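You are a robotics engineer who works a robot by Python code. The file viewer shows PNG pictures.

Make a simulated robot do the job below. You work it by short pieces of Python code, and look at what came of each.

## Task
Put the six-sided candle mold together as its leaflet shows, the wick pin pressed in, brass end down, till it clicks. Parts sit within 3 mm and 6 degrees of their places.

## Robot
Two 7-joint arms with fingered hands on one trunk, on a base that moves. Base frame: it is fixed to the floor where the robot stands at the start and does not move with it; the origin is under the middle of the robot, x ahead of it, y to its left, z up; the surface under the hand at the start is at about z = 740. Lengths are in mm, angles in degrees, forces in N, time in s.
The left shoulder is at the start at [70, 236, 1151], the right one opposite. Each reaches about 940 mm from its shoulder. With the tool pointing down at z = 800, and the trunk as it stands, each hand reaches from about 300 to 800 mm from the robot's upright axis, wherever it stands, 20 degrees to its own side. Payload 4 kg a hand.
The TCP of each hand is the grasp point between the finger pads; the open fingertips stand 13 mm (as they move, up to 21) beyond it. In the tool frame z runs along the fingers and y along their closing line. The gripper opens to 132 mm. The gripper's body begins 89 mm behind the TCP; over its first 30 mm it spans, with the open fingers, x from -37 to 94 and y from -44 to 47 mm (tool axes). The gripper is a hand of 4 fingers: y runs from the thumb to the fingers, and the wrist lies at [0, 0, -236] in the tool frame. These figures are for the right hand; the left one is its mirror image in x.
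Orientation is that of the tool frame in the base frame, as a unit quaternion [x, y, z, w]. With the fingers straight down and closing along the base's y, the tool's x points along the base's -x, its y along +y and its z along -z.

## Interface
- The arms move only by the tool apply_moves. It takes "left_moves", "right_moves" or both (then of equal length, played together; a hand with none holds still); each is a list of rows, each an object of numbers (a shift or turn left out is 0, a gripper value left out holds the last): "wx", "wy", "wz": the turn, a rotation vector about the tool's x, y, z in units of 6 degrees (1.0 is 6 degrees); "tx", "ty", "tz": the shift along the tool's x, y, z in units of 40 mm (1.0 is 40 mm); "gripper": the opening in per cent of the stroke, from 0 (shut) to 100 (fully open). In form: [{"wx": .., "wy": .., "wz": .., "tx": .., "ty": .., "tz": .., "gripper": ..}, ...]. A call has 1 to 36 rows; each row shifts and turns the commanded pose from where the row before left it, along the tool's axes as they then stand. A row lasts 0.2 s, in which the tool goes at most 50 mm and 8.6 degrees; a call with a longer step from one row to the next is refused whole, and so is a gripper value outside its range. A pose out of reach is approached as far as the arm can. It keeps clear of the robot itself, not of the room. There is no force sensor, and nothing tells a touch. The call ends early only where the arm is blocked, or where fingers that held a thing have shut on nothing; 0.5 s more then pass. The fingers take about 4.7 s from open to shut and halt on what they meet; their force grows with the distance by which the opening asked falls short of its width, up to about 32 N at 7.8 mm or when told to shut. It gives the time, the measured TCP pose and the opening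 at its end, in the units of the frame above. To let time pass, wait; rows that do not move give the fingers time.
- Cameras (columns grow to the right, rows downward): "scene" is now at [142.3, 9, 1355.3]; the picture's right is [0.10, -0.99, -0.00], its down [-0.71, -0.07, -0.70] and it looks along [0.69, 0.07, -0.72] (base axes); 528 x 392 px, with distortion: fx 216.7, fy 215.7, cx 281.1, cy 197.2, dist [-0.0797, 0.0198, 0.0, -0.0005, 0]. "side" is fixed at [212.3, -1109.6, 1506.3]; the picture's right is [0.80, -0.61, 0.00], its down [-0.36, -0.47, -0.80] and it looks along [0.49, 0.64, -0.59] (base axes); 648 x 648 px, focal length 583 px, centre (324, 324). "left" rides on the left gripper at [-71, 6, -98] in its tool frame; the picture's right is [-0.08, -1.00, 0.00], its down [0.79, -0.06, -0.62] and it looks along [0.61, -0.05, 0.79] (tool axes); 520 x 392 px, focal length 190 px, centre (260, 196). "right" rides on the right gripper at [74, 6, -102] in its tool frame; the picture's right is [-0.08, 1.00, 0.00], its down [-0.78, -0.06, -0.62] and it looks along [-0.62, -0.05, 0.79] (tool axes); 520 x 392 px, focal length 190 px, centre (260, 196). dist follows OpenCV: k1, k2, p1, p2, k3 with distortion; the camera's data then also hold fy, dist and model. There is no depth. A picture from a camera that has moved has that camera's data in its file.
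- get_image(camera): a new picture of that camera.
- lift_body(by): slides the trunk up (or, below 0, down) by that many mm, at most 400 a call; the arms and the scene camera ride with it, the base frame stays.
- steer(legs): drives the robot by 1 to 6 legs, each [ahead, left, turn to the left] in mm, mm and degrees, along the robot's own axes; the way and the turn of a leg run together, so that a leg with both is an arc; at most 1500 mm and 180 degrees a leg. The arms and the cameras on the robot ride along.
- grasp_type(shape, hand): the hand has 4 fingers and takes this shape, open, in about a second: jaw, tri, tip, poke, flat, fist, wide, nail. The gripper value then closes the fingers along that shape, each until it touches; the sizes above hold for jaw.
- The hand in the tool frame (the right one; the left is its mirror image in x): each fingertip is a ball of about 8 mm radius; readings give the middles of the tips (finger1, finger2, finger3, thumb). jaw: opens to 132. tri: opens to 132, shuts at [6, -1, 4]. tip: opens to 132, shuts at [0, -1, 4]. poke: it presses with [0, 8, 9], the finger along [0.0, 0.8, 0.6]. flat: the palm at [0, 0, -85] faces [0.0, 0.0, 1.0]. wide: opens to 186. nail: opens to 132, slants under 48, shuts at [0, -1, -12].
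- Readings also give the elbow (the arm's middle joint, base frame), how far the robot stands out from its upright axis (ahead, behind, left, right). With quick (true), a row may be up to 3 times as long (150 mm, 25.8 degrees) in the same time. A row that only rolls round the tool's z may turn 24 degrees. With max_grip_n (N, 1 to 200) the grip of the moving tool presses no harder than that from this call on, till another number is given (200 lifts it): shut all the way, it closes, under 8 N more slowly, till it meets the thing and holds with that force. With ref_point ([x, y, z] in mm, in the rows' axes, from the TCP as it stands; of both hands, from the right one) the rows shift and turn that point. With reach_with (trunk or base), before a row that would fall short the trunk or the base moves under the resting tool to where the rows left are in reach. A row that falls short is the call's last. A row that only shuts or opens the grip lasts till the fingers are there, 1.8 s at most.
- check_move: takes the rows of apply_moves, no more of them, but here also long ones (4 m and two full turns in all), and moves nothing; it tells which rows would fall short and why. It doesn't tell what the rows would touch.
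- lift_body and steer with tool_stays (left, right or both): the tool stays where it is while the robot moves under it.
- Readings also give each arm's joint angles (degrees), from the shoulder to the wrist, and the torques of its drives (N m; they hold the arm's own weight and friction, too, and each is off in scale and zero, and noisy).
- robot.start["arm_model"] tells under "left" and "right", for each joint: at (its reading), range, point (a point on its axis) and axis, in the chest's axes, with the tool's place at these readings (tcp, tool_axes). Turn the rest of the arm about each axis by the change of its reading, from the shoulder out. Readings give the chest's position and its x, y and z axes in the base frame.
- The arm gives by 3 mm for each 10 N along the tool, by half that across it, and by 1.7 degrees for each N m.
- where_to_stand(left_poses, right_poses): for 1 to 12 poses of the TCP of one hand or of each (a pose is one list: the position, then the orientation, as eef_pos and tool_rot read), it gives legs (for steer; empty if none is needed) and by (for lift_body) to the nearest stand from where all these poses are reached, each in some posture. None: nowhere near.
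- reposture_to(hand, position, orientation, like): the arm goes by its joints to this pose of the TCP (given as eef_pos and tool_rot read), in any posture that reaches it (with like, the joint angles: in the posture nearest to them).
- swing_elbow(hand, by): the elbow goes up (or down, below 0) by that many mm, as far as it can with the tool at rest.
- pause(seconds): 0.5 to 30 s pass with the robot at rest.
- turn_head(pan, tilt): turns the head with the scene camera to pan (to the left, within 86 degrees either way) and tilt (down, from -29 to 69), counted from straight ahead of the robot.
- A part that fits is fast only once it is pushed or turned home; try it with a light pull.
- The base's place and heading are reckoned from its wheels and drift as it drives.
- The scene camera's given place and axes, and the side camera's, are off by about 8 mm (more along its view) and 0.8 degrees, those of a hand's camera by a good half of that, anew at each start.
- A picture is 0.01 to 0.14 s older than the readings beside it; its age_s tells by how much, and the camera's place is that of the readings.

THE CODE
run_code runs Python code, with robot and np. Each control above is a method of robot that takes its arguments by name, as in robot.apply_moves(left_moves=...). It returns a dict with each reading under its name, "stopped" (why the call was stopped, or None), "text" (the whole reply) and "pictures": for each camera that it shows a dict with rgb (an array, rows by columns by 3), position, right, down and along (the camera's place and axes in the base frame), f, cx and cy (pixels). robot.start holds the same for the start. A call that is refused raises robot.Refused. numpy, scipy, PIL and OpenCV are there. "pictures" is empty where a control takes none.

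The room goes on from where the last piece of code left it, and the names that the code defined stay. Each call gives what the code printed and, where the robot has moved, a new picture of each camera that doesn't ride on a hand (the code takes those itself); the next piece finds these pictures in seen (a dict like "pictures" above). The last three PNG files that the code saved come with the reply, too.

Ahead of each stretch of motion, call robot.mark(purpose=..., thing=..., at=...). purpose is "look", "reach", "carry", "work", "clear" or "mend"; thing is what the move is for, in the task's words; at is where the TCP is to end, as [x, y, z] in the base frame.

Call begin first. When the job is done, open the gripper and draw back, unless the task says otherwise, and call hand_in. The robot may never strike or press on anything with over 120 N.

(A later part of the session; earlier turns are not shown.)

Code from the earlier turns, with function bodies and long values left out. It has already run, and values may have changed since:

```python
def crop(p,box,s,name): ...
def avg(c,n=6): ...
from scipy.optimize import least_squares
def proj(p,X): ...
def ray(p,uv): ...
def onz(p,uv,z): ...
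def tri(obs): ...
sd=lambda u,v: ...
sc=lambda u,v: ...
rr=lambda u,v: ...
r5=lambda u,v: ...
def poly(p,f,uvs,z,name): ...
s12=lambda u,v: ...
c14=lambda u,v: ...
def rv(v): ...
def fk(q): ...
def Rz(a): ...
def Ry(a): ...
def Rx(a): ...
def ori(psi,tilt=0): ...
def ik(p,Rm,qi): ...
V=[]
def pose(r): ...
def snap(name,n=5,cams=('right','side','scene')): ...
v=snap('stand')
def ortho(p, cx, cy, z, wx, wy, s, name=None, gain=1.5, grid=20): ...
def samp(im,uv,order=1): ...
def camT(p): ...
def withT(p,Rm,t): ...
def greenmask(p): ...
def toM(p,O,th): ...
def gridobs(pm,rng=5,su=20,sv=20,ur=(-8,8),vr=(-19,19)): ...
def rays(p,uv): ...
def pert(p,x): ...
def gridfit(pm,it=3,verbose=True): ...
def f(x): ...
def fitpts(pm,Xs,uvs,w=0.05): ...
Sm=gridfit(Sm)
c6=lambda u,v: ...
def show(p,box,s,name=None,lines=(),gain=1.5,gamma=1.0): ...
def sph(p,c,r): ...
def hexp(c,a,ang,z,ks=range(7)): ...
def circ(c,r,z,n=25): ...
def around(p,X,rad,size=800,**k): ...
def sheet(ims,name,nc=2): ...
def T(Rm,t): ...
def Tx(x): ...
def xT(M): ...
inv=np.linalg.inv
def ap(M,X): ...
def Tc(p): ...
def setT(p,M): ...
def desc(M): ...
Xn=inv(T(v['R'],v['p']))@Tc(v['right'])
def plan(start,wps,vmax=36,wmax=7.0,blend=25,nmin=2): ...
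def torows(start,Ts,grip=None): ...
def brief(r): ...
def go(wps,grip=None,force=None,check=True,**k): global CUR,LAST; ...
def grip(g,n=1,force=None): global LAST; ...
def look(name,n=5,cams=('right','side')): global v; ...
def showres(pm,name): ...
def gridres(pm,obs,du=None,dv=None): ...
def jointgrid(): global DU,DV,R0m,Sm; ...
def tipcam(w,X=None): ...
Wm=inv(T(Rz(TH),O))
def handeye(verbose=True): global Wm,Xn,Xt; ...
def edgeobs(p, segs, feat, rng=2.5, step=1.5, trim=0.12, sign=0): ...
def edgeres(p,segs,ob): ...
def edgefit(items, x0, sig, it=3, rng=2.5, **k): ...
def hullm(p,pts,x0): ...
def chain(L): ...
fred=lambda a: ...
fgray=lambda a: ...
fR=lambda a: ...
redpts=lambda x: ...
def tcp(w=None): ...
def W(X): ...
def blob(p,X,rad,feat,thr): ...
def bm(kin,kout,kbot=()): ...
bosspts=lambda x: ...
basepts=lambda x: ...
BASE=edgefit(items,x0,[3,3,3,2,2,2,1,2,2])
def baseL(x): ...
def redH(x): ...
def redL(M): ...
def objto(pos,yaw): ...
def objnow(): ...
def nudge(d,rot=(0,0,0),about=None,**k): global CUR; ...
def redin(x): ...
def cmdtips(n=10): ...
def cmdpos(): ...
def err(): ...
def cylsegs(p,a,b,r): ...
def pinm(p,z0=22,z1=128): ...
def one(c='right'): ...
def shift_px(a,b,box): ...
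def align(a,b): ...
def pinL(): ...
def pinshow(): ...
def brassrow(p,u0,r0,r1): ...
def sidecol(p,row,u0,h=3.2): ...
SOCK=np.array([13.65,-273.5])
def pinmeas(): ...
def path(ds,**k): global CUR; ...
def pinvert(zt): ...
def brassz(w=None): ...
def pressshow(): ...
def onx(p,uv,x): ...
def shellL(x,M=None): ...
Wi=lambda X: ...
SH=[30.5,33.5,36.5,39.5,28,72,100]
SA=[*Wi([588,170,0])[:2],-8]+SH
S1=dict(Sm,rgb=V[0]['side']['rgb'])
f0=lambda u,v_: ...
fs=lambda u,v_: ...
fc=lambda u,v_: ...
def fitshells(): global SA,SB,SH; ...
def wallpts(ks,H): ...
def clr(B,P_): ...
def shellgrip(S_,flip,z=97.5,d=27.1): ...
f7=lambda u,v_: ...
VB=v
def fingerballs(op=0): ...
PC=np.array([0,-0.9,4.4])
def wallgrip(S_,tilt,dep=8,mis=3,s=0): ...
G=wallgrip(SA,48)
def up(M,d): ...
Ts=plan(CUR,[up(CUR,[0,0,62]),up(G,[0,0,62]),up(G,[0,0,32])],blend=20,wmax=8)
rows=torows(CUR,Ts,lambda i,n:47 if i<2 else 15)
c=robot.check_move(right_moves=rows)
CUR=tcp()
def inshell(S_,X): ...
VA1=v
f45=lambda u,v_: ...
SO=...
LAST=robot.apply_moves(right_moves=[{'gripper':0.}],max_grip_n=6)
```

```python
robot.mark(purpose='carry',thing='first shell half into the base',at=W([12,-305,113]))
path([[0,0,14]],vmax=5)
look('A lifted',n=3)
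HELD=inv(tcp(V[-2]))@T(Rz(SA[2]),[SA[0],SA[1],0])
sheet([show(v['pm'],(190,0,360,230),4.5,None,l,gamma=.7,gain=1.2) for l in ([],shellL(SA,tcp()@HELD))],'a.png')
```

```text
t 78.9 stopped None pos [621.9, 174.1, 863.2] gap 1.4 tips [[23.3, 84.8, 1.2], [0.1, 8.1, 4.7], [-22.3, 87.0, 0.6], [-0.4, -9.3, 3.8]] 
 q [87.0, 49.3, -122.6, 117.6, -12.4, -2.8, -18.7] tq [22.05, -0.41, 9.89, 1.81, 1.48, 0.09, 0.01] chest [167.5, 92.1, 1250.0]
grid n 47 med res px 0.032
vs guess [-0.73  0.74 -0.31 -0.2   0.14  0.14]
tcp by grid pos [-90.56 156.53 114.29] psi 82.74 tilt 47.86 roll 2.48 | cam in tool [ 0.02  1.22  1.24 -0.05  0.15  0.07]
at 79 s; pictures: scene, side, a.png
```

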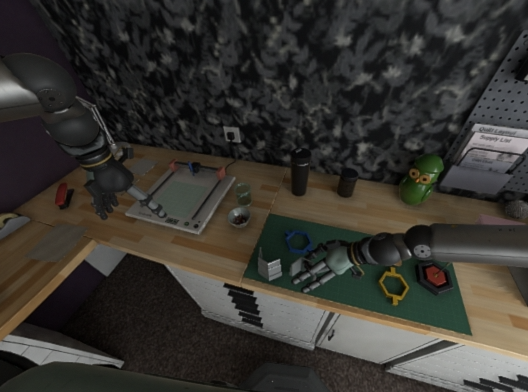

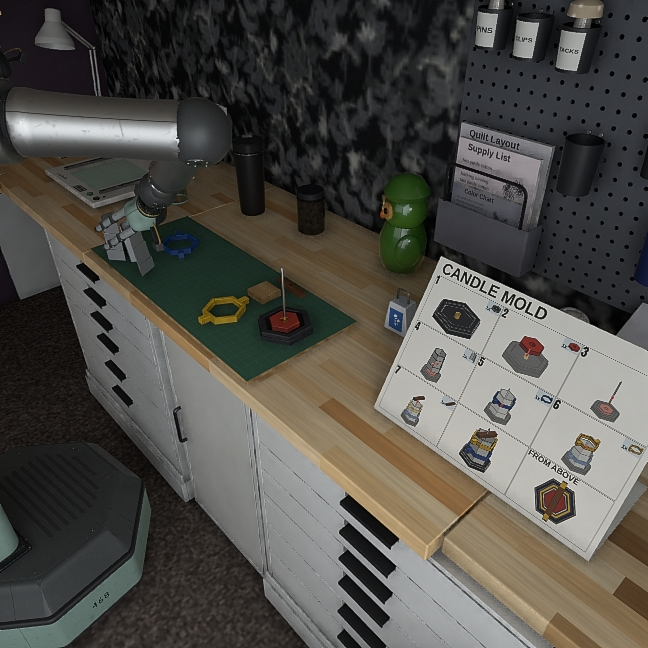

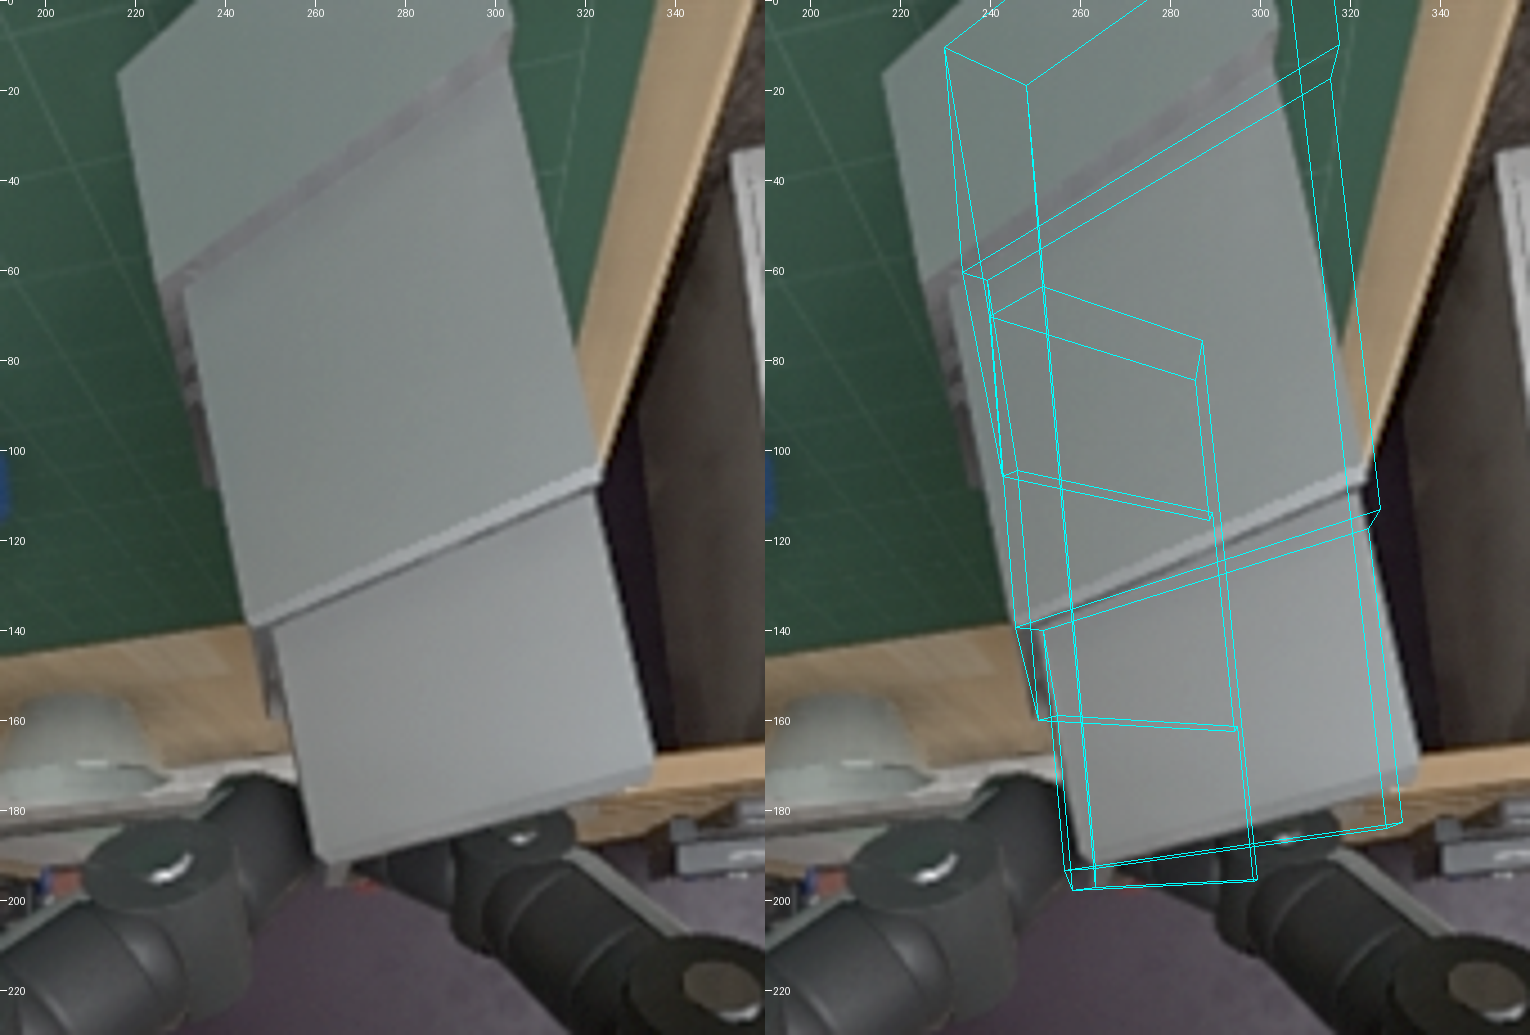

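```python
SL0=shellL(np.r_[0,0,0,SH])
def sg(k1,l1,k2,l2,a=0,b=1):
    A,B=SL0[l1][k1],SL0[l2][k2]; return np.array([A+(B-A)*a,A+(B-A)*b])
SEGA=np.array([sg(0,3,0,2),sg(0,5,0,4),sg(1,7,1,6),sg(1,5,1,4),sg(1,3,1,2,0,.6),sg(1,7,0,7,0,.3),sg(0,6,1,6),sg(0,4,1,4),sg(0,2,1,2)])
def aboutp(M,c,x):
    Rr=rv(np.radians(x[3:6])); return T(Rr@M[:3,:3],c+Rr@(M[:3,3]-c)+x[:3])
def posefit(items,M0,c,sig=(1,1,1,5,5,5),rng=2.5,it=3):
    x=edgefit([(p,(lambda x,s=s:ap(aboutp(M0,c,x),s)),ft) for p,s,ft in items],np.zeros(6),sig,rng=rng,it=it); return aboutp(M0,c,x)
def posepts(p,M0,c,pts,sig=(1,1,1,10,10,10)):
    s=least_squares(lambda x:np.r_[np.concatenate([proj(p,ap(aboutp(M0,c,x),SL0[l][k]))[0]-uv for k,l,uv in pts]),x/np.array(sig)*.7],np.zeros(6)); print('pts',s.x,abs(s.fun).max()); return aboutp(M0,c,s.x)
def sdesc(M):
    yaw=np.degrees(np.arctan2(M[1,0],M[0,0])); z=M[:3,2]; return f'pos {M[:3,3]} yaw {yaw:.2f} lean u {np.degrees(z[0]):.2f} v {np.degrees(z[1]):.2f}'
MA=T(Rz(SA[2]),[SA[0],SA[1],0])
Mref=posefit([(VA1['pm'],SEGA,fgray)],MA,ap(tcp(VA1),PC)); print('ref',sdesc(Mref),'|',sdesc(MA)); BIAS=inv(Mref)@MA
M=posepts(v['pm'],tcp()@HELD,ap(tcp(),PC),[(k,l,f45(*uv)) for k,l,uv in [(1,7,(117,77)),(1,6,(161,286)),(1,5,(185,291)),(1,4,(248,628)),(1,3,(274,630)),(1,2,(316,865)),(0,6,(515,30)),(0,4,(603,482)),(0,2,(657,780))]])
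M=posefit([(v['pm'],SEGA,fgray)],M,ap(tcp(),PC))@BIAS; print(sdesc(M)); HELD=inv(tcp())@M; print('pinch in shell',ap(inv(HELD),PC))
sheet([show(v['pm'],(190,0,360,230),4,None,shellL(SA,M),gamma=.7,gain=1.2),show(v['sm'],(90,200,170,290),10,None,shellL(SA,M),gamma=.7,gain=1.2)],'a.png')
```

```text
edge n [287] med 0.162 x [-0.44 -0.07  0.17 -0.33 -0.17  0.54]
ref pos [-121.57  163.52    0.06] yaw -7.00 lean u -0.17 v 0.33 | pos [-121.4   164.46    0.  ] yaw -7.54 lean u 0.00 v 0.00
pts [-1.23  0.23 -0.08  0.25 -5.77 -0.95] 1.2781282235108904
edge n [269] med 0.14 x [-0.56 -0.35  0.38 -0.16 -0.39  0.47]
pos [-112.43  164.35   10.97] yaw -8.51 lean u -5.95 v -0.52
pinch in shell [33.48  1.17 97.45]
at 79 s; pictures: a.png
```

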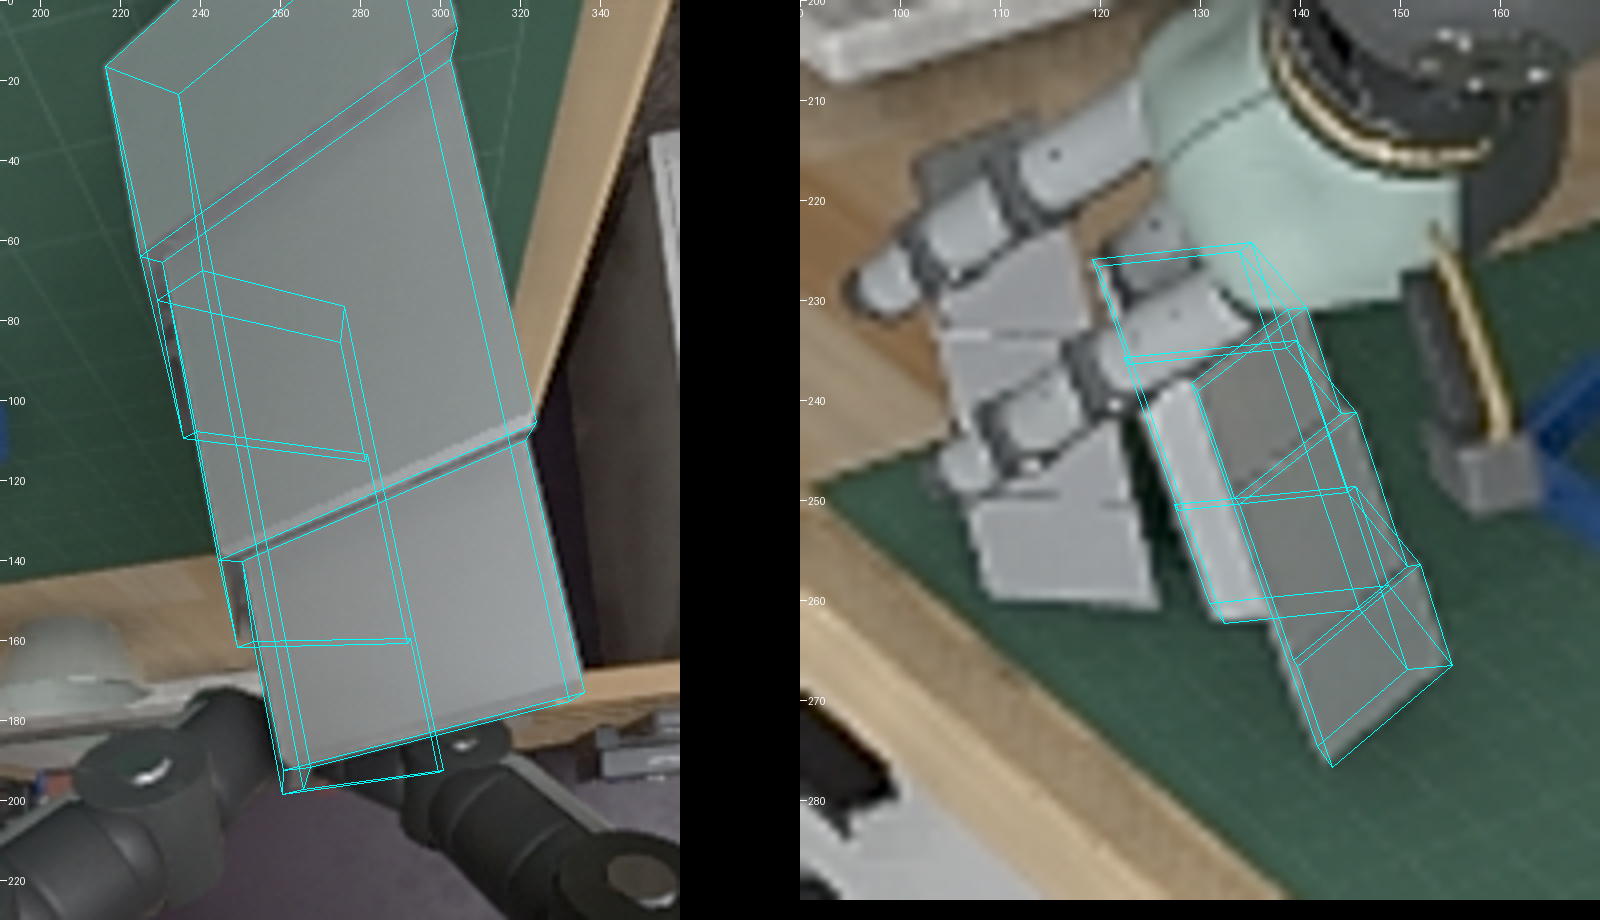

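```python
def right_up(M,gain=1.0):
    z=M[:3,2]; w=np.cross(z,[0,0,1]); return np.degrees(w)*gain
nudge([0,0,0],right_up(M),about=ap(tcp(),PC),force=14,grip=0,wmax=2.5)
look('A righted',n=3)
def measA(M0=None,rng=6):
    global HELD
    M=posefit([(v['pm'],SEGA,fgray)],tcp()@HELD@inv(BIAS) if M0 is None else M0,ap(tcp(),PC),rng=rng,it=2)
    M=posefit([(v['pm'],SEGA,fgray)],M,ap(tcp(),PC))@BIAS; print(sdesc(M)); HELD=inv(tcp())@M; print('pinch in shell',ap(inv(HELD),PC)); return M
M=measA()
sheet([show(v['pm'],(190,0,360,230),4,None,shellL(SA,M),gamma=.7,gain=1.2),show(v['sm'],(90,200,170,290),10,None,shellL(SA,M),gamma=.7,gain=1.2)],'a.png')
```

```text
t 80.2 stopped None pos [622.2, 172.9, 864.8] gap 1.4 tips [[23.6, 81.0, 3.2], [0.1, 8.1, 4.7], [-22.9, 78.2, 4.2], [0.0, -7.5, 2.8]] 
 q [87.5, 48.4, -121.5, 114.7, -15.4, 3.5, -13.4] tq [22.17, -0.98, 9.96, 1.5, 1.56, 0.15, -0.1] chest [167.6, 92.1, 1250.0]
grid n 56 med res px 0.06
vs guess [ 0.79 -0.02  1.58  0.17  0.03 -0.04]
tcp by grid pos [-89.73 156.17 114.97] psi 76.27 tilt 46.34 roll 11.34 | cam in tool [ 0.81 -0.34  1.09  0.12  0.02  0.13]
edge n [264] med 0.257 x [ 1.63 -0.79  0.24 -0.09 -1.46 -4.83]
edge n [269] med 0.262 x [ 0.17 -0.01  0.03  0.09 -0.04 -0.47]
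pos [-117.79  165.44   14.  ] yaw -13.73 lean u -1.27 v -0.07
pinch in shell [31.54  1.54 97.22]
at 80 s; pictures: scene, side, a.png
```

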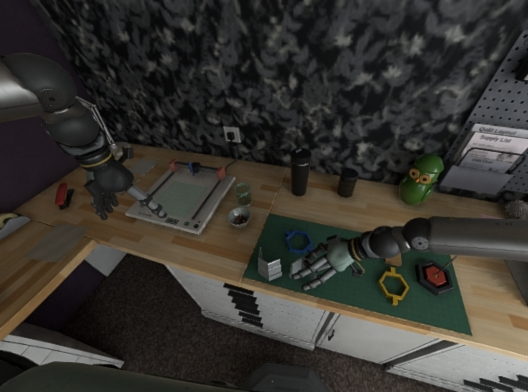

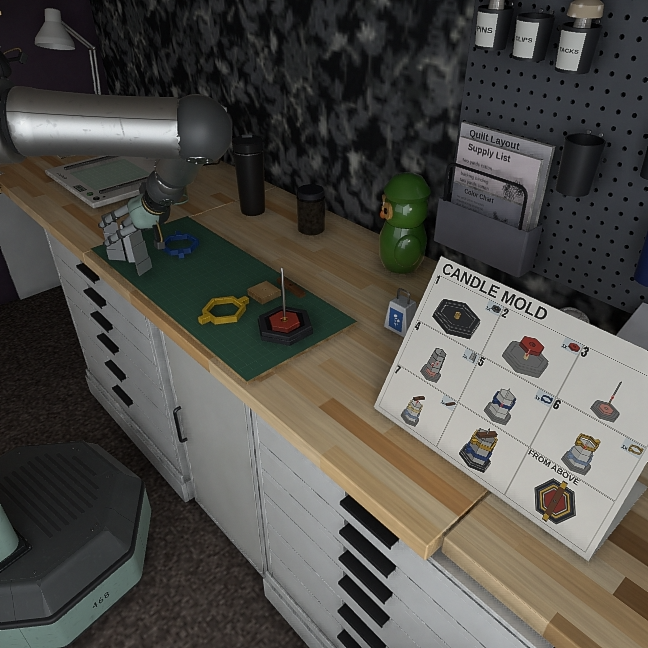

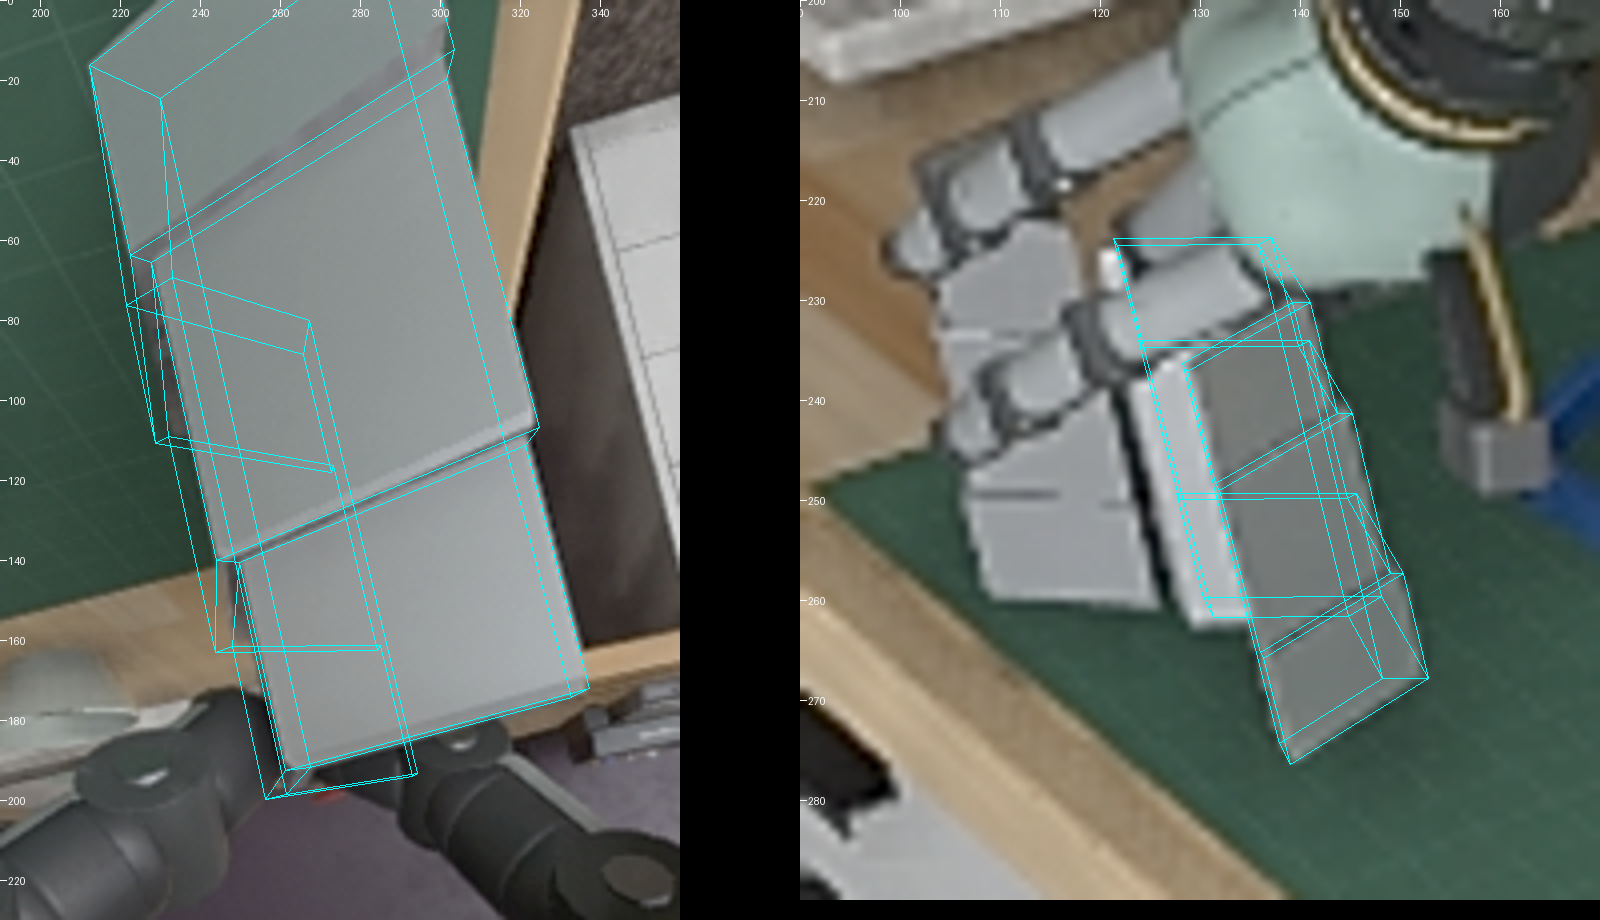

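```python
HELD0=inv(tcp(V[-2]))@T(Rz(0),[0,0,0])
Mprev=posefit([(V[-2]['pm'],SEGA,fgray)],posepts(V[-2]['pm'],tcp(V[-2])@inv(tcp(V[-3]))@MA,ap(tcp(V[-2]),PC),[(k,l,f45(*uv)) for k,l,uv in [(1,7,(117,77)),(1,6,(161,286)),(1,5,(185,291)),(1,4,(248,628)),(1,3,(274,630)),(1,2,(316,865)),(0,6,(515,30)),(0,4,(603,482)),(0,2,(657,780)),(2,4,(267,718)),(2,6,(204,488))]]),ap(tcp(V[-2]),PC),sig=(1,1,1,3,3,.2))
HELD=inv(tcp(V[-2]))@Mprev
SEGA=np.array([sg(0,3,0,2),sg(0,5,0,4),sg(1,7,1,6),sg(1,5,1,4,.65,1),sg(1,7,0,7,0,.3),sg(0,2,1,2),sg(1,6,2,6),sg(1,4,2,4)])
fB=lambda a:a[...,2]
Mref=posefit([(VA1['pm'],SEGA,fB)],MA,ap(tcp(VA1),PC),sig=(1,1,1,3,3,1)); print('ref',sdesc(Mref),'|',sdesc(MA)); BIAS=np.eye(4)
def measA(M0=None,rng=4,extra=()):
    global HELD
    M=posefit([(v['pm'],SEGA,fB)]+list(extra),tcp()@HELD if M0 is None else M0,ap(tcp(),PC),sig=(.5,.5,.5,3,3,1),rng=rng,it=4)
    print(sdesc(M)); HELD=inv(tcp())@M; print('pinch in shell',ap(inv(HELD),PC)); return M
M=measA()
sheet([show(v['pm'],(190,0,360,230),4,None,l,gamma=.7,gain=1.2) for l in ([],shellL(SA,M))]+[show(v['sm'],(105,200,170,290),10,None,shellL(SA,M),gamma=.7,gain=1.2)],'a.png',3)
```

```text
pts [-1.23  0.73 -0.4  -0.11 -5.84 -1.05] 1.5535623238898744
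edge n [267] med 0.134 x [-0.49 -0.85  0.69  0.22 -0.32  0.42]
edge n [189] med 0.14 x [-0.87 -0.55  0.56  0.27 -0.21  1.47]
ref pos [-122.    163.56    0.46] yaw -6.08 lean u -0.21 v -0.27 | pos [-121.4   164.46    0.  ] yaw -7.54 lean u 0.00 v 0.00
edge n [188] med 0.137 x [-1.62 -1.27  0.72 -0.05 -1.11  3.31]
pos [-122.6   159.19   14.7 ] yaw -4.74 lean u -1.05 v 0.23
pinch in shell [35.33  2.68 96.54]
at 80 s; pictures: none, as the robot has not moved
```

```python
def calibsegs(p,M,segs,ft,rng=2.5):
    out=[]; S_=ap(M,segs); ob=edgeobs(p,S_,ft,rng=rng); res=edgeres(p,S_,ob); offs=[]
    for i,(a,b) in enumerate(S_):
        m=ob[:,0]==i
        if m.sum()<2: out.append([a,b]); offs.append(None); continue
        n=np.cross(b-a,a-p['position']); n/=np.linalg.norm(n); o=ob[m].copy(); o[:,0]=0
        r0=np.median(edgeres(p,[[a,b]],o)); r1=np.median(edgeres(p,[[a+n,b+n]],o)); d=r0/(r0-r1); out.append([a+d*n,b+d*n]); offs.append(round(float(d),2))
    print('offsets',offs); return ap(inv(M),np.array(out))
SEGA0=np.array([sg(0,3,0,2),sg(0,5,0,4),sg(1,7,1,6),sg(1,5,1,4,.65,1),sg(1,7,0,7,0,.3),sg(0,2,1,2),sg(1,6,2,6),sg(1,4,2,4),sg(1,3,1,2,.3,.6)])
SEGA=calibsegs(VA1['pm'],MA,SEGA0,fB)
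SEGS0=np.array([sg(0,7,1,7),sg(1,7,1,6),sg(0,7,0,6),sg(1,5,1,4)])
SEGS=calibsegs(S1,MA,SEGS0,fB,rng=1.5)
def measA(M0=None,rng=4,extra=(),w=None):
    global HELD
    w=w or v
    M=posefit([(w['pm'],SEGA,fB)]+list(extra),tcp(w)@HELD if M0 is None else M0,ap(tcp(w),PC),sig=(.3,.3,.3,2,2,.6),rng=rng,it=4)
    print(sdesc(M)); HELD=inv(tcp(w))@M; print('pinch in shell',ap(inv(HELD),PC)); return M
HELD=inv(tcp(VA1))@MA; measA(w=V[-3])
measA(Mprev,w=V[-2],extra=[(V[-2]['sm'],SEGS,fB)])
M=measA(extra=[(v['sm'],SEGS,fB)])
sheet([show(v['pm'],(190,0,360,230),3.5,None,l,gamma=.7,gain=1.2) for l in ([],shellL(SA,M))]+[show(v['sm'],(105,200,170,290),9,None,shellL(SA,M),gamma=.7,gain=1.2)],'d.png',3)
```

```text
offsets [0.25, 0.04, -0.14, 0.1, -0.23, 0.25, 0.5, 1.08, -0.15]
offsets [1.57, 0.68, 3.36, 0.49]
edge n [193] med 0.113 x [-2.17 -0.64  0.06  0.07 -0.54  1.85]
pos [-122.35  163.34    0.06] yaw -5.73 lean u -0.62 v -0.10
pinch in shell [34.07  1.39 97.34]
edge n [188, 25] med 0.106 x [-1.02 -0.44 -0.18 -0.08  0.36  3.04]
pos [-114.35  161.69   10.96] yaw -5.09 lean u -5.75 v -0.42
pinch in shell [34.83  1.81 97.36]
edge n [193, 25] med 0.131 x [-0.44 -0.56  0.34 -0.47 -1.25  0.43]
pos [-122.87  159.     14.37] yaw -4.59 lean u -0.81 v 0.44
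pinch in shell [35.22  2.41 97.02]
at 80 s; pictures: d.png
```

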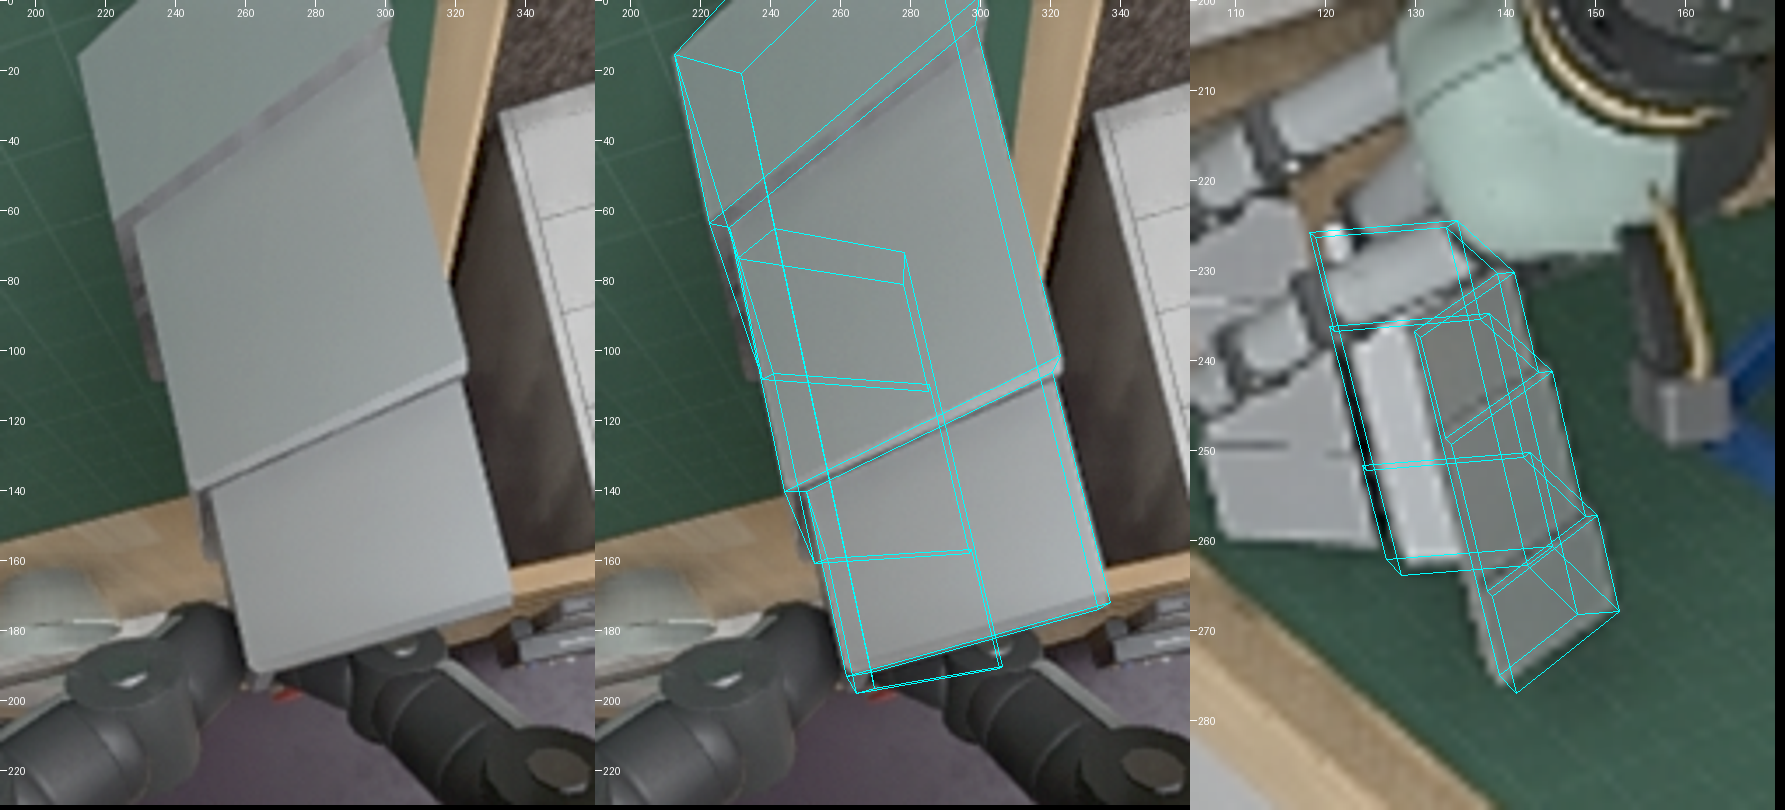

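```python
def posepts2(obs,M0,c,sig=(.7,.7,.7,10,10,10)):
    s=least_squares(lambda x:np.r_[np.concatenate([(proj(p,ap(aboutp(M0,c,x),SL0[l][k]))[0]-uv)*w for p,k,l,uv,w in obs]),x/np.array(sig)*.7],np.zeros(6)); print('pts',s.x,'res',s.fun[:-6].round(1)); return aboutp(M0,c,s.x)
f35=lambda u,v_:(190+u/3.5,v_/3.5); fs9=lambda u,v_:(105+(u-1190)/9,200+v_/9)
obs=[(v['pm'],k,l,f35(*uv),1) for k,l,uv in [(1,7,(78,58)),(1,6,(114,223)),(1,5,(134,227)),(1,4,(191,491)),(1,3,(213,491)),(1,2,(252,674)),(0,6,(391,12)),(0,5,(386,40)),(0,4,(470,370)),(0,2,(514,604)),(2,4,(203,560)),(2,6,(149,382))]]
obs+=[(Sm,k,l,fs9(*uv),1.5) for k,l,uv in [(0,7,(1499,686)),(1,7,(1619,611)),(1,6,(1600,517)),(3,0,(1405,566)),(0,2,(1408,328))]]
M=posepts2(obs,tcp()@inv(tcp(VA1))@MA,ap(tcp(),PC)); print(sdesc(M)); HELD=inv(tcp())@M; print('pinch in shell',ap(inv(HELD),PC))
sheet([show(v['pm'],(190,0,360,230),3.5,None,l,gamma=.7,gain=1.2) for l in ([],shellL(SA,M))]+[show(v['sm'],(105,200,170,290),9,None,shellL(SA,M),gamma=.7,gain=1.2)],'a.png',3)
ZF=12.0
def handclr(Mt,op=0,walls=None):
    out=[]
    pp=np.c_[np.tile(SOCK,(70,1)),np.linspace(80,150,70)]
    for B in fingerballs(op):
        B=np.c_[ap(Mt,B[:,:3]),B[:,3]]; out.append(round(clr(B,pp)-2.8,1))
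    return out
Tg=objto([*BASE[:2],ZF],-90+BASE[2]); print(desc(Tg),handclr(Tg,-.5),handclr(Tg,5))
```

```text
pts [-1.8  -0.54 -0.14 -0.68 -7.1  -1.02] res [ 0.  -1.7  0.1 -0.  -0.2  0.1 -0.3  0.2 -0.6  0.2 -0.4  0.3  0.3  1.4
  0.1  1.1 -0.5 -1.1  0.1 -0.1  0.7  1.4  1.3 -0.4  1.5  0.9  0.3  0.2
 -0.3 -0.1  1.4  0.7  0.6  1.2]
pos [-120.84  161.44   13.75] yaw -8.53 lean u -0.93 v 0.92
pinch in shell [33.68  1.33 97.54]
pos [  11.93 -306.88  112.61] psi -6.18 tilt 46.99 roll 12.99 [np.float64(5.1), np.float64(32.5)] [np.float64(1.6), np.float64(37.9)]
at 80 s; pictures: a.png
```

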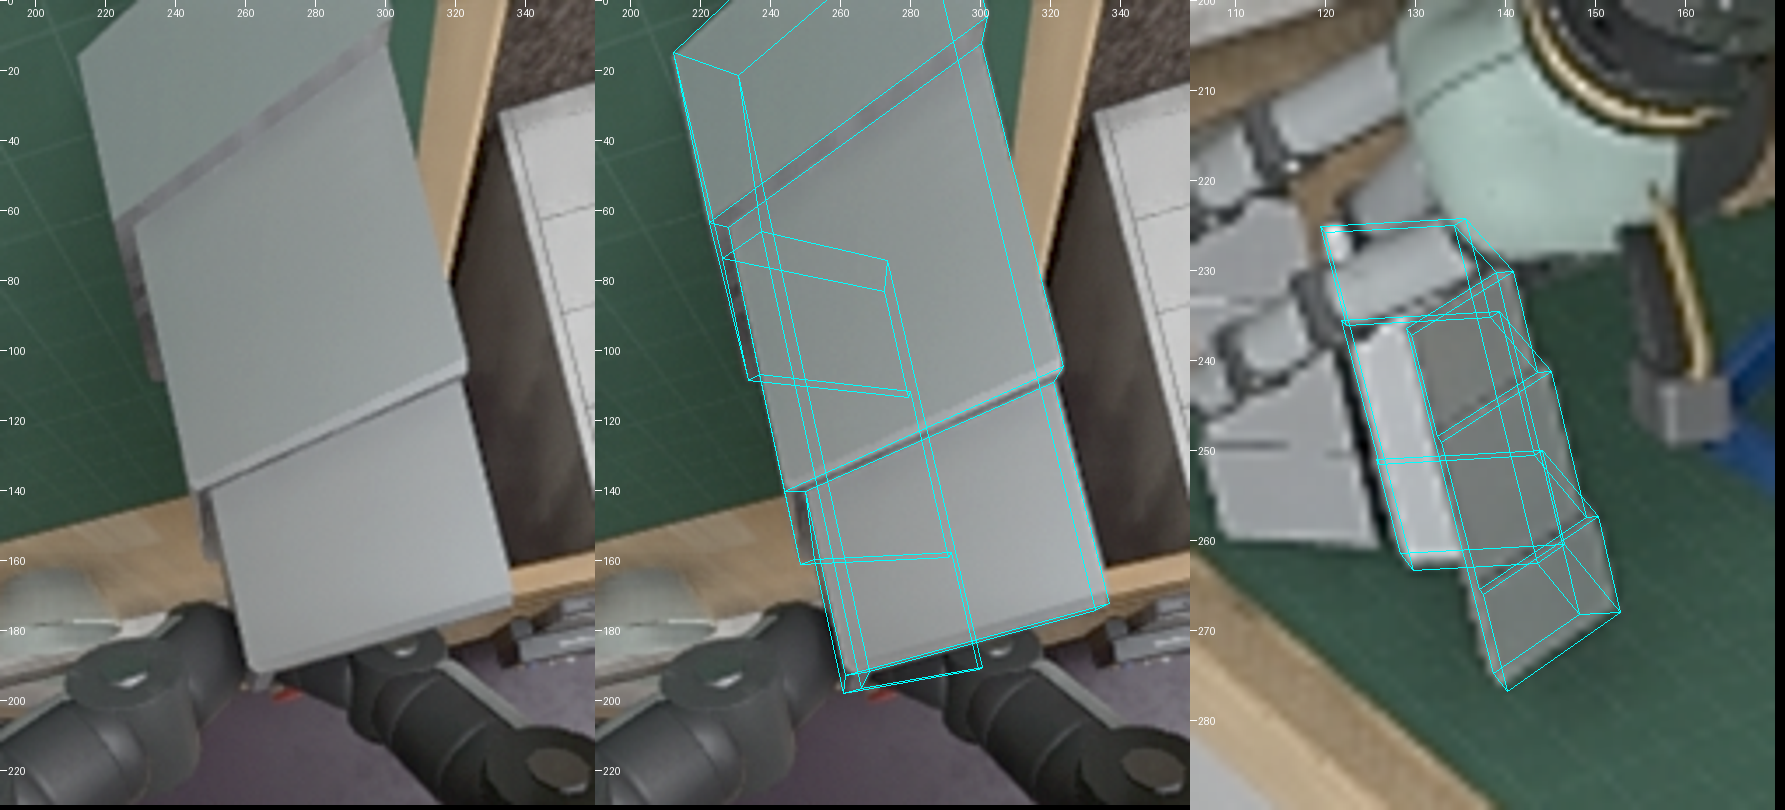

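```python
def densify(L,step=3):
    out=[]
    for l in L:
        for a,b in zip(l[:-1],l[1:]):
            n=max(int(np.linalg.norm(b-a)/step),1); out+=[a+(b-a)*s for s in np.arange(n+1)/n]
    return np.array(out)
SHP=densify(SL0)
IDLE=np.vstack([densify([np.array([[x,29,-89],[x,63,-52],[x,80,3.]])]) for x in (23,-23)])
CAMB=np.array([[74,5,-102.]])
def pind(X): X=np.array(X); return np.sqrt(((X[:,:2]-SOCK)**2).sum(1)+np.clip(X[:,2]-152,0,None)**2)-2.8
def pathclr(Ts,held=True):
    out=[]
    for M_ in Ts:
        out.append([pind(ap(M_@HELD,SHP)).min() if held else 99,min(handclr(M_)),pind(ap(M_,IDLE)).min()-10,pind(ap(M_,CAMB)).min()-30,ap(M_@HELD,SHP)[:,2].min()])
    return np.array(out)
CUR=tcp(); e=err()
wps=[objto([-121,155,70],-9),objto([-95,-180,70],-75),objto([-80,-305,70],-89.8),objto([13.75,-296,70],-89.8),objto([13.75,-273.8,66],-89.8),objto([13.5,-273.8,31],-89.8)]
Ts=plan(CUR,wps,vmax=5,wmax=1.2,blend=20); print(pathclr(Ts).min(0))
go(wps,vmax=30,wmax=7,blend=20)
look('A over base'); err()
print(sdesc(tcp()@HELD),handclr(tcp()))
def viewA(M): 
    L=shellL(SA,M)+baseL(BASE)[:2]+pinvert(151.9)
    sheet([show(v['pm'],(170,0,400,230),3.5,None,l,gamma=.7,gain=1.2) for l in ([],L)],'a.png')
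    sheet([show(v['sm'],(250,260,320,350),11,None,l,gamma=.7,gain=1.2) for l in ([],L)],'b.png')
viewA(tcp()@HELD)
```

```text
actual-cmd [ 0.72 -1.05  0.03]
[22.88  5.1  27.07 99.98 15.14]
24 rows; check: every row is in reach
right fingertips at the last pose, as now bent (base frame): [[736.0, -198.0, 873.0], [764.0, -269.0, 877.0], [769.0, -201.0, 906.0], [764.0, -285.0, 876.0]]
t 86.0 stopped None pos [762.3, -277.1, 878.9] gap 1.4 tips [[23.4, 78.2, 3.6], [0.1, 8.1, 4.7], [-23.6, 77.2, 3.6], [0.0, -7.5, 2.8]] 
 q [91.3, 103.1, -125.3, 117.1, -8.5, -16.0, 5.6] tq [6.66, -1.44, 10.36, 1.1, 1.65, -0.4, 0.03] chest [167.5, 89.4, 1249.9]
grid n 32 med res px 0.038
vs guess [-0.68 -0.32 -2.24  0.11 -0.21 -0.09]
tcp by grid pos [  12.85 -305.05  129.91] psi -6.07 tilt 47.02 roll 13.02 | cam in tool [ 0.4  -0.57  0.53 -0.08  0.12  0.04]
actual-cmd [-0.    1.01 -0.97]
pos [  14.65 -271.57   29.32] yaw -89.65 lean u -0.03 v -0.02 [np.float64(2.8), np.float64(31.2)]
at 86 s; pictures: scene, side, a.png, b.png
```

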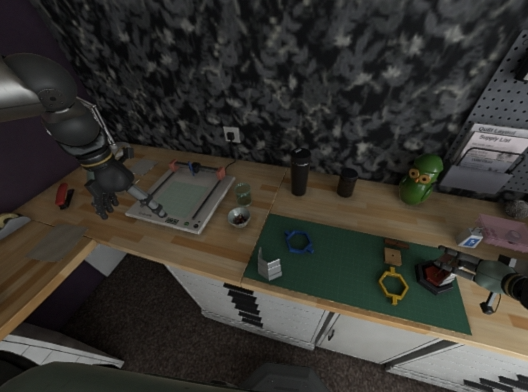

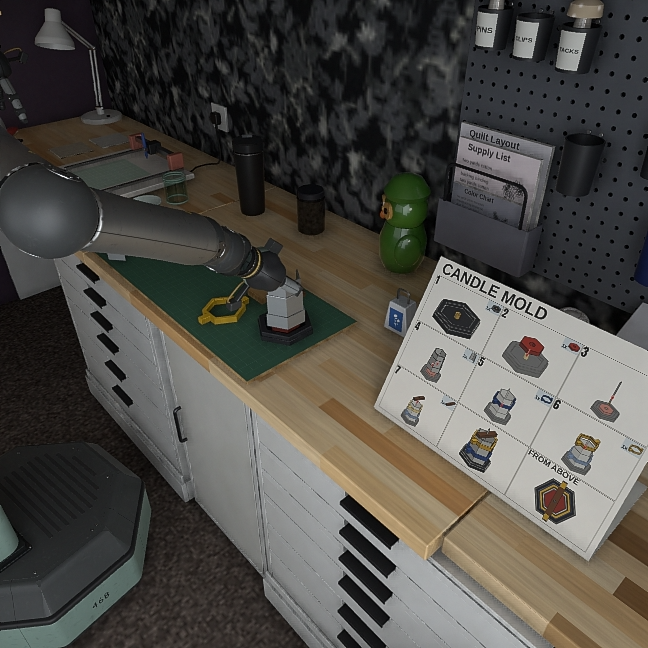

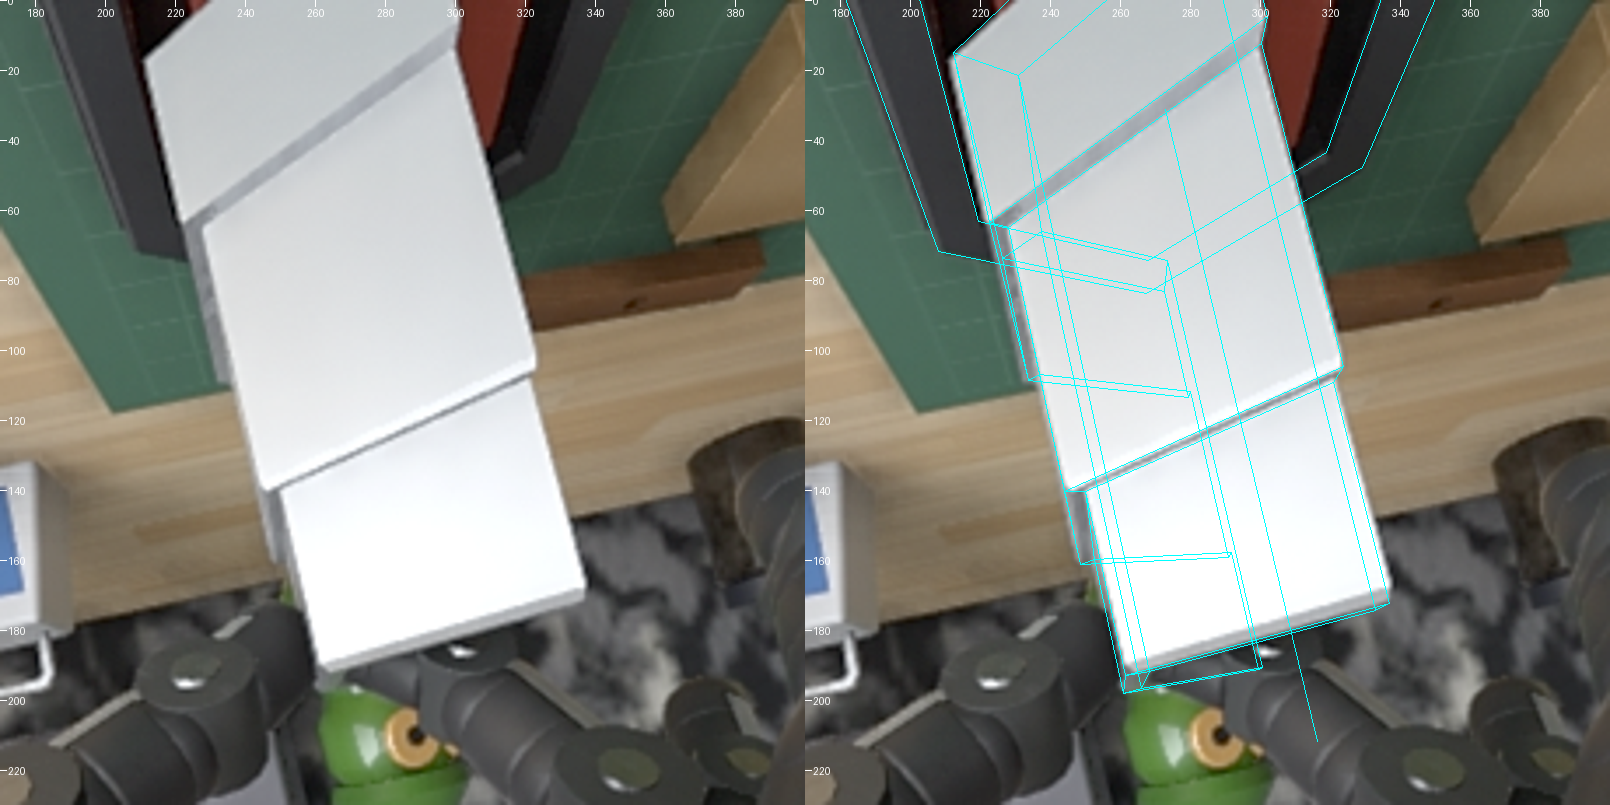

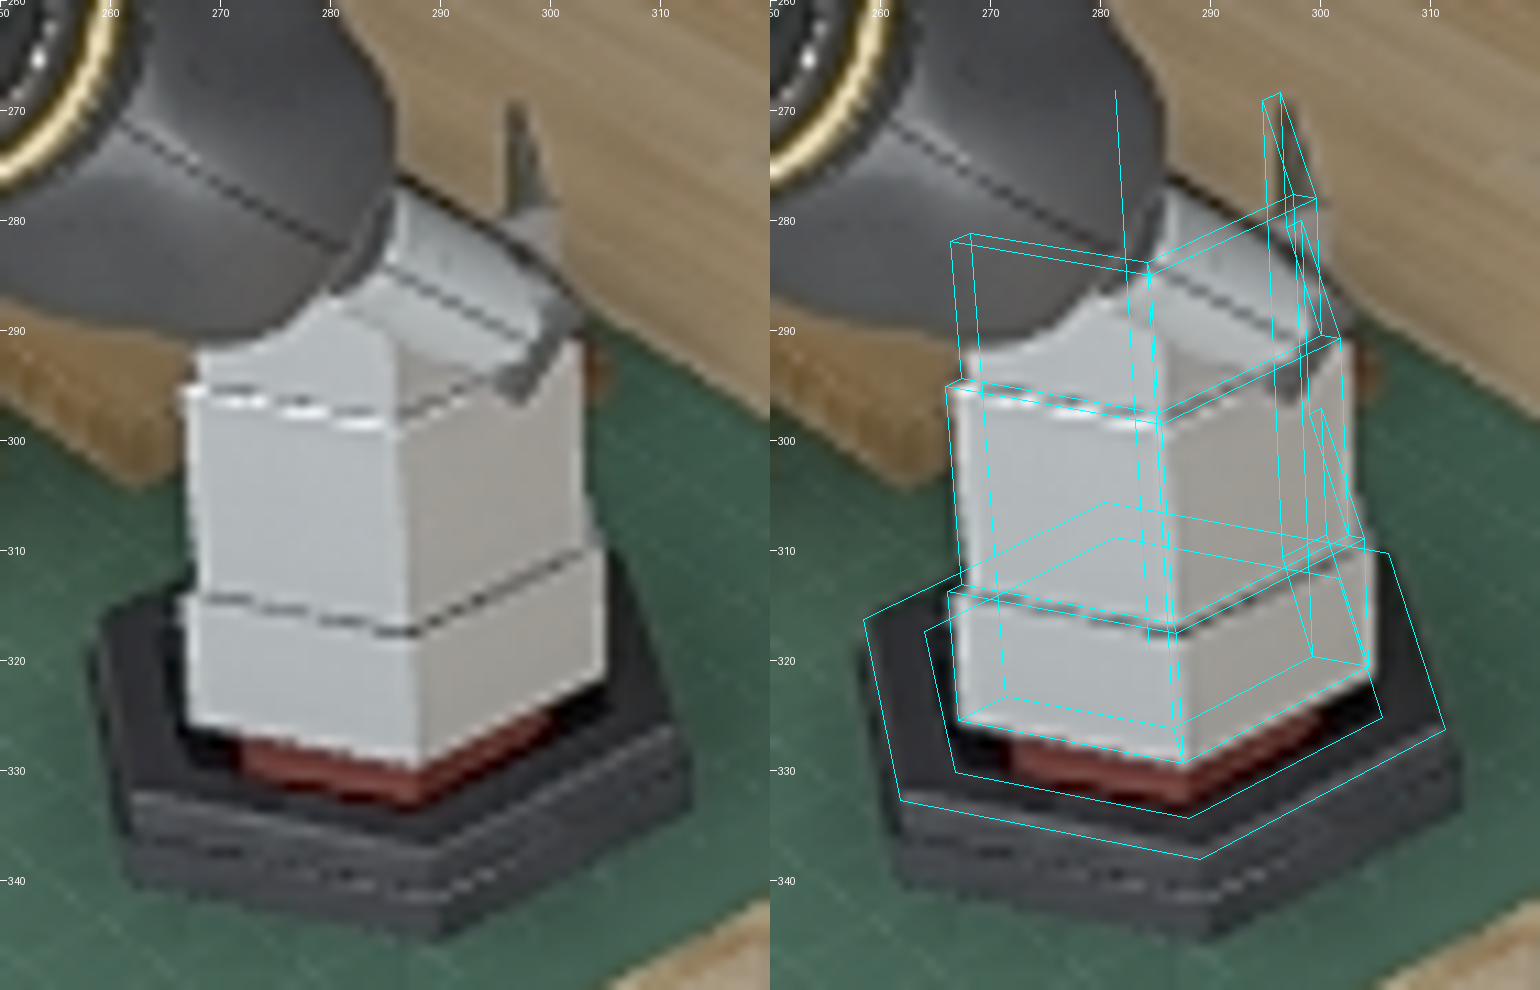

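```python
ws=[w for w in V if w['name'] in ('plate released','above pin','at pin 2','pin over socket','pin close','palm near')]
def redP(x): return np.vstack([hexp(x[:2],x[3],x[2],x[4]-11.8,range(6)),hexp(x[:2],x[3],x[2],x[4],range(6))])
x0=[13.7,-273.5,0.5,29.25,24]
REDB=edgefit([(w['pm'],hullm(w['pm'],redP,x0),fR) for w in ws],x0,[2,2,3,1,1])
SS=dict(Sm,rgb=VB['side']['rgb'])
def pixoff(p,items):
    obs=[edgeobs(p,s,ft,rng=1.5) for s,ft in items]
    def f(x):
        q=dict(p,cx=p['cx']+x[0],cy=p['cy']+x[1]); return np.concatenate([edgeres(q,s,o)-x[2+i] for i,((s,ft),o) in enumerate(zip(items,obs))])
    s=least_squares(f,np.zeros(2+len(items)),loss='soft_l1',f_scale=.2); return s.x
print('red',pixoff(SS,[(hullm(SS,redP,REDB)(REDB),fR)]),'base',pixoff(SS,[(hullm(SS,basepts,BASE)(BASE),lambda a:a[...,1])]))
for row in (280,290,300,308): 
    uv=proj(SS,np.c_[np.tile(SOCK,(50,1)),np.linspace(150,25,50)]); u0=np.interp(row,uv[:,1],uv[:,0]); print(row,sidecol(SS,row,u0)-u0)
print('grid',gridres(Sm,Sm['obs'])[np.hypot(*(Sm['obs'][:,2:]-[285,325]).T)<50].round(2))
```

```text
edge n [152, 74, 107, 89, 72, 103] med 0.145 x [  12.98 -273.09    2.63   29.17   23.85]
red [ 0.33 -0.14 -0.09] base [0.01 0.37 0.52]
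280 0.39351020428466654
290 0.5238823752358712
300 0.4590593016513367
308 0.4138477642807743
grid [-0.    0.07 -0.02 -0.02  0.03 -0.01  0.02  0.07  0.09 -0.01  0.08 -0.02
 -0.01  0.01  0.01  0.02  0.04  0.03  0.02  0.04  0.05  0.01 -0.03  0.01
 -0.03  0.03 -0.03 -0.04 -0.01  0.06  0.04 -0.02 -0.05 -0.05  0.18  0.12
  0.08  0.07  0.09  0.01  0.01 -0.02  0.   -0.11]
at 86 s; pictures: none, as the robot has not moved
```

```python
Sm['cx']=324.4; v['sm']=dict(Sm,rgb=v['side']['rgb'])
SEGS=np.array([sg(0,7,1,7),sg(1,7,2,7),sg(2,7,2,6),sg(0,7,0,6),sg(2,5,2,4,.3,1),sg(0,5,0,4),sg(1,7,1,6),sg(1,5,1,4)])
SEGA=np.vstack([calibsegs(VA1['pm'],MA,SEGA0[[0,1,2,4,5]],fB),[sg(1,5,1,4),sg(1,3,1,2),sg(2,5,2,4,.78,1),sg(2,7,2,6,.3,1),sg(0,6,1,6),sg(0,5,1,5)]])
M=measA(rng=1.8,extra=[(v['sm'],SEGS,fB)])
print('side only',sdesc(posefit([(v['sm'],SEGS,fB)],M,ap(tcp(),PC),sig=(.2,.2,.2,2,2,2),rng=1.5)))
print('tcp by reading',desc(Wm@T(v['R'],v['p'])),'\n by cam',desc(Wm@Tc(v['right'])@inv(Xn)))
viewA(M)
```

```text
offsets [0.25, 0.04, -0.14, -0.23, 0.25]
edge n [330, 58] med 0.102 x [-0.35 -0.26  0.1  -0.52 -0.56 -1.13]
pos [  15.92 -272.7    29.11] yaw -90.78 lean u -0.59 v 0.50
pinch in shell [33.41  1.68 97.44]
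edge n [60] med 0.111 x [ 0.19 -0.14  0.02 -0.47  1.01  0.24]
side only pos [  14.24 -273.64   28.89] yaw -90.53 lean u 0.42 v 0.97
tcp by reading pos [  13.93 -304.91  130.55] psi -6.12 tilt 47.25 roll 13.23 
 by cam pos [  14.09 -305.37  129.81] psi -6.14 tilt 47.12 roll 13.33
at 86 s; pictures: a.png, b.png
```

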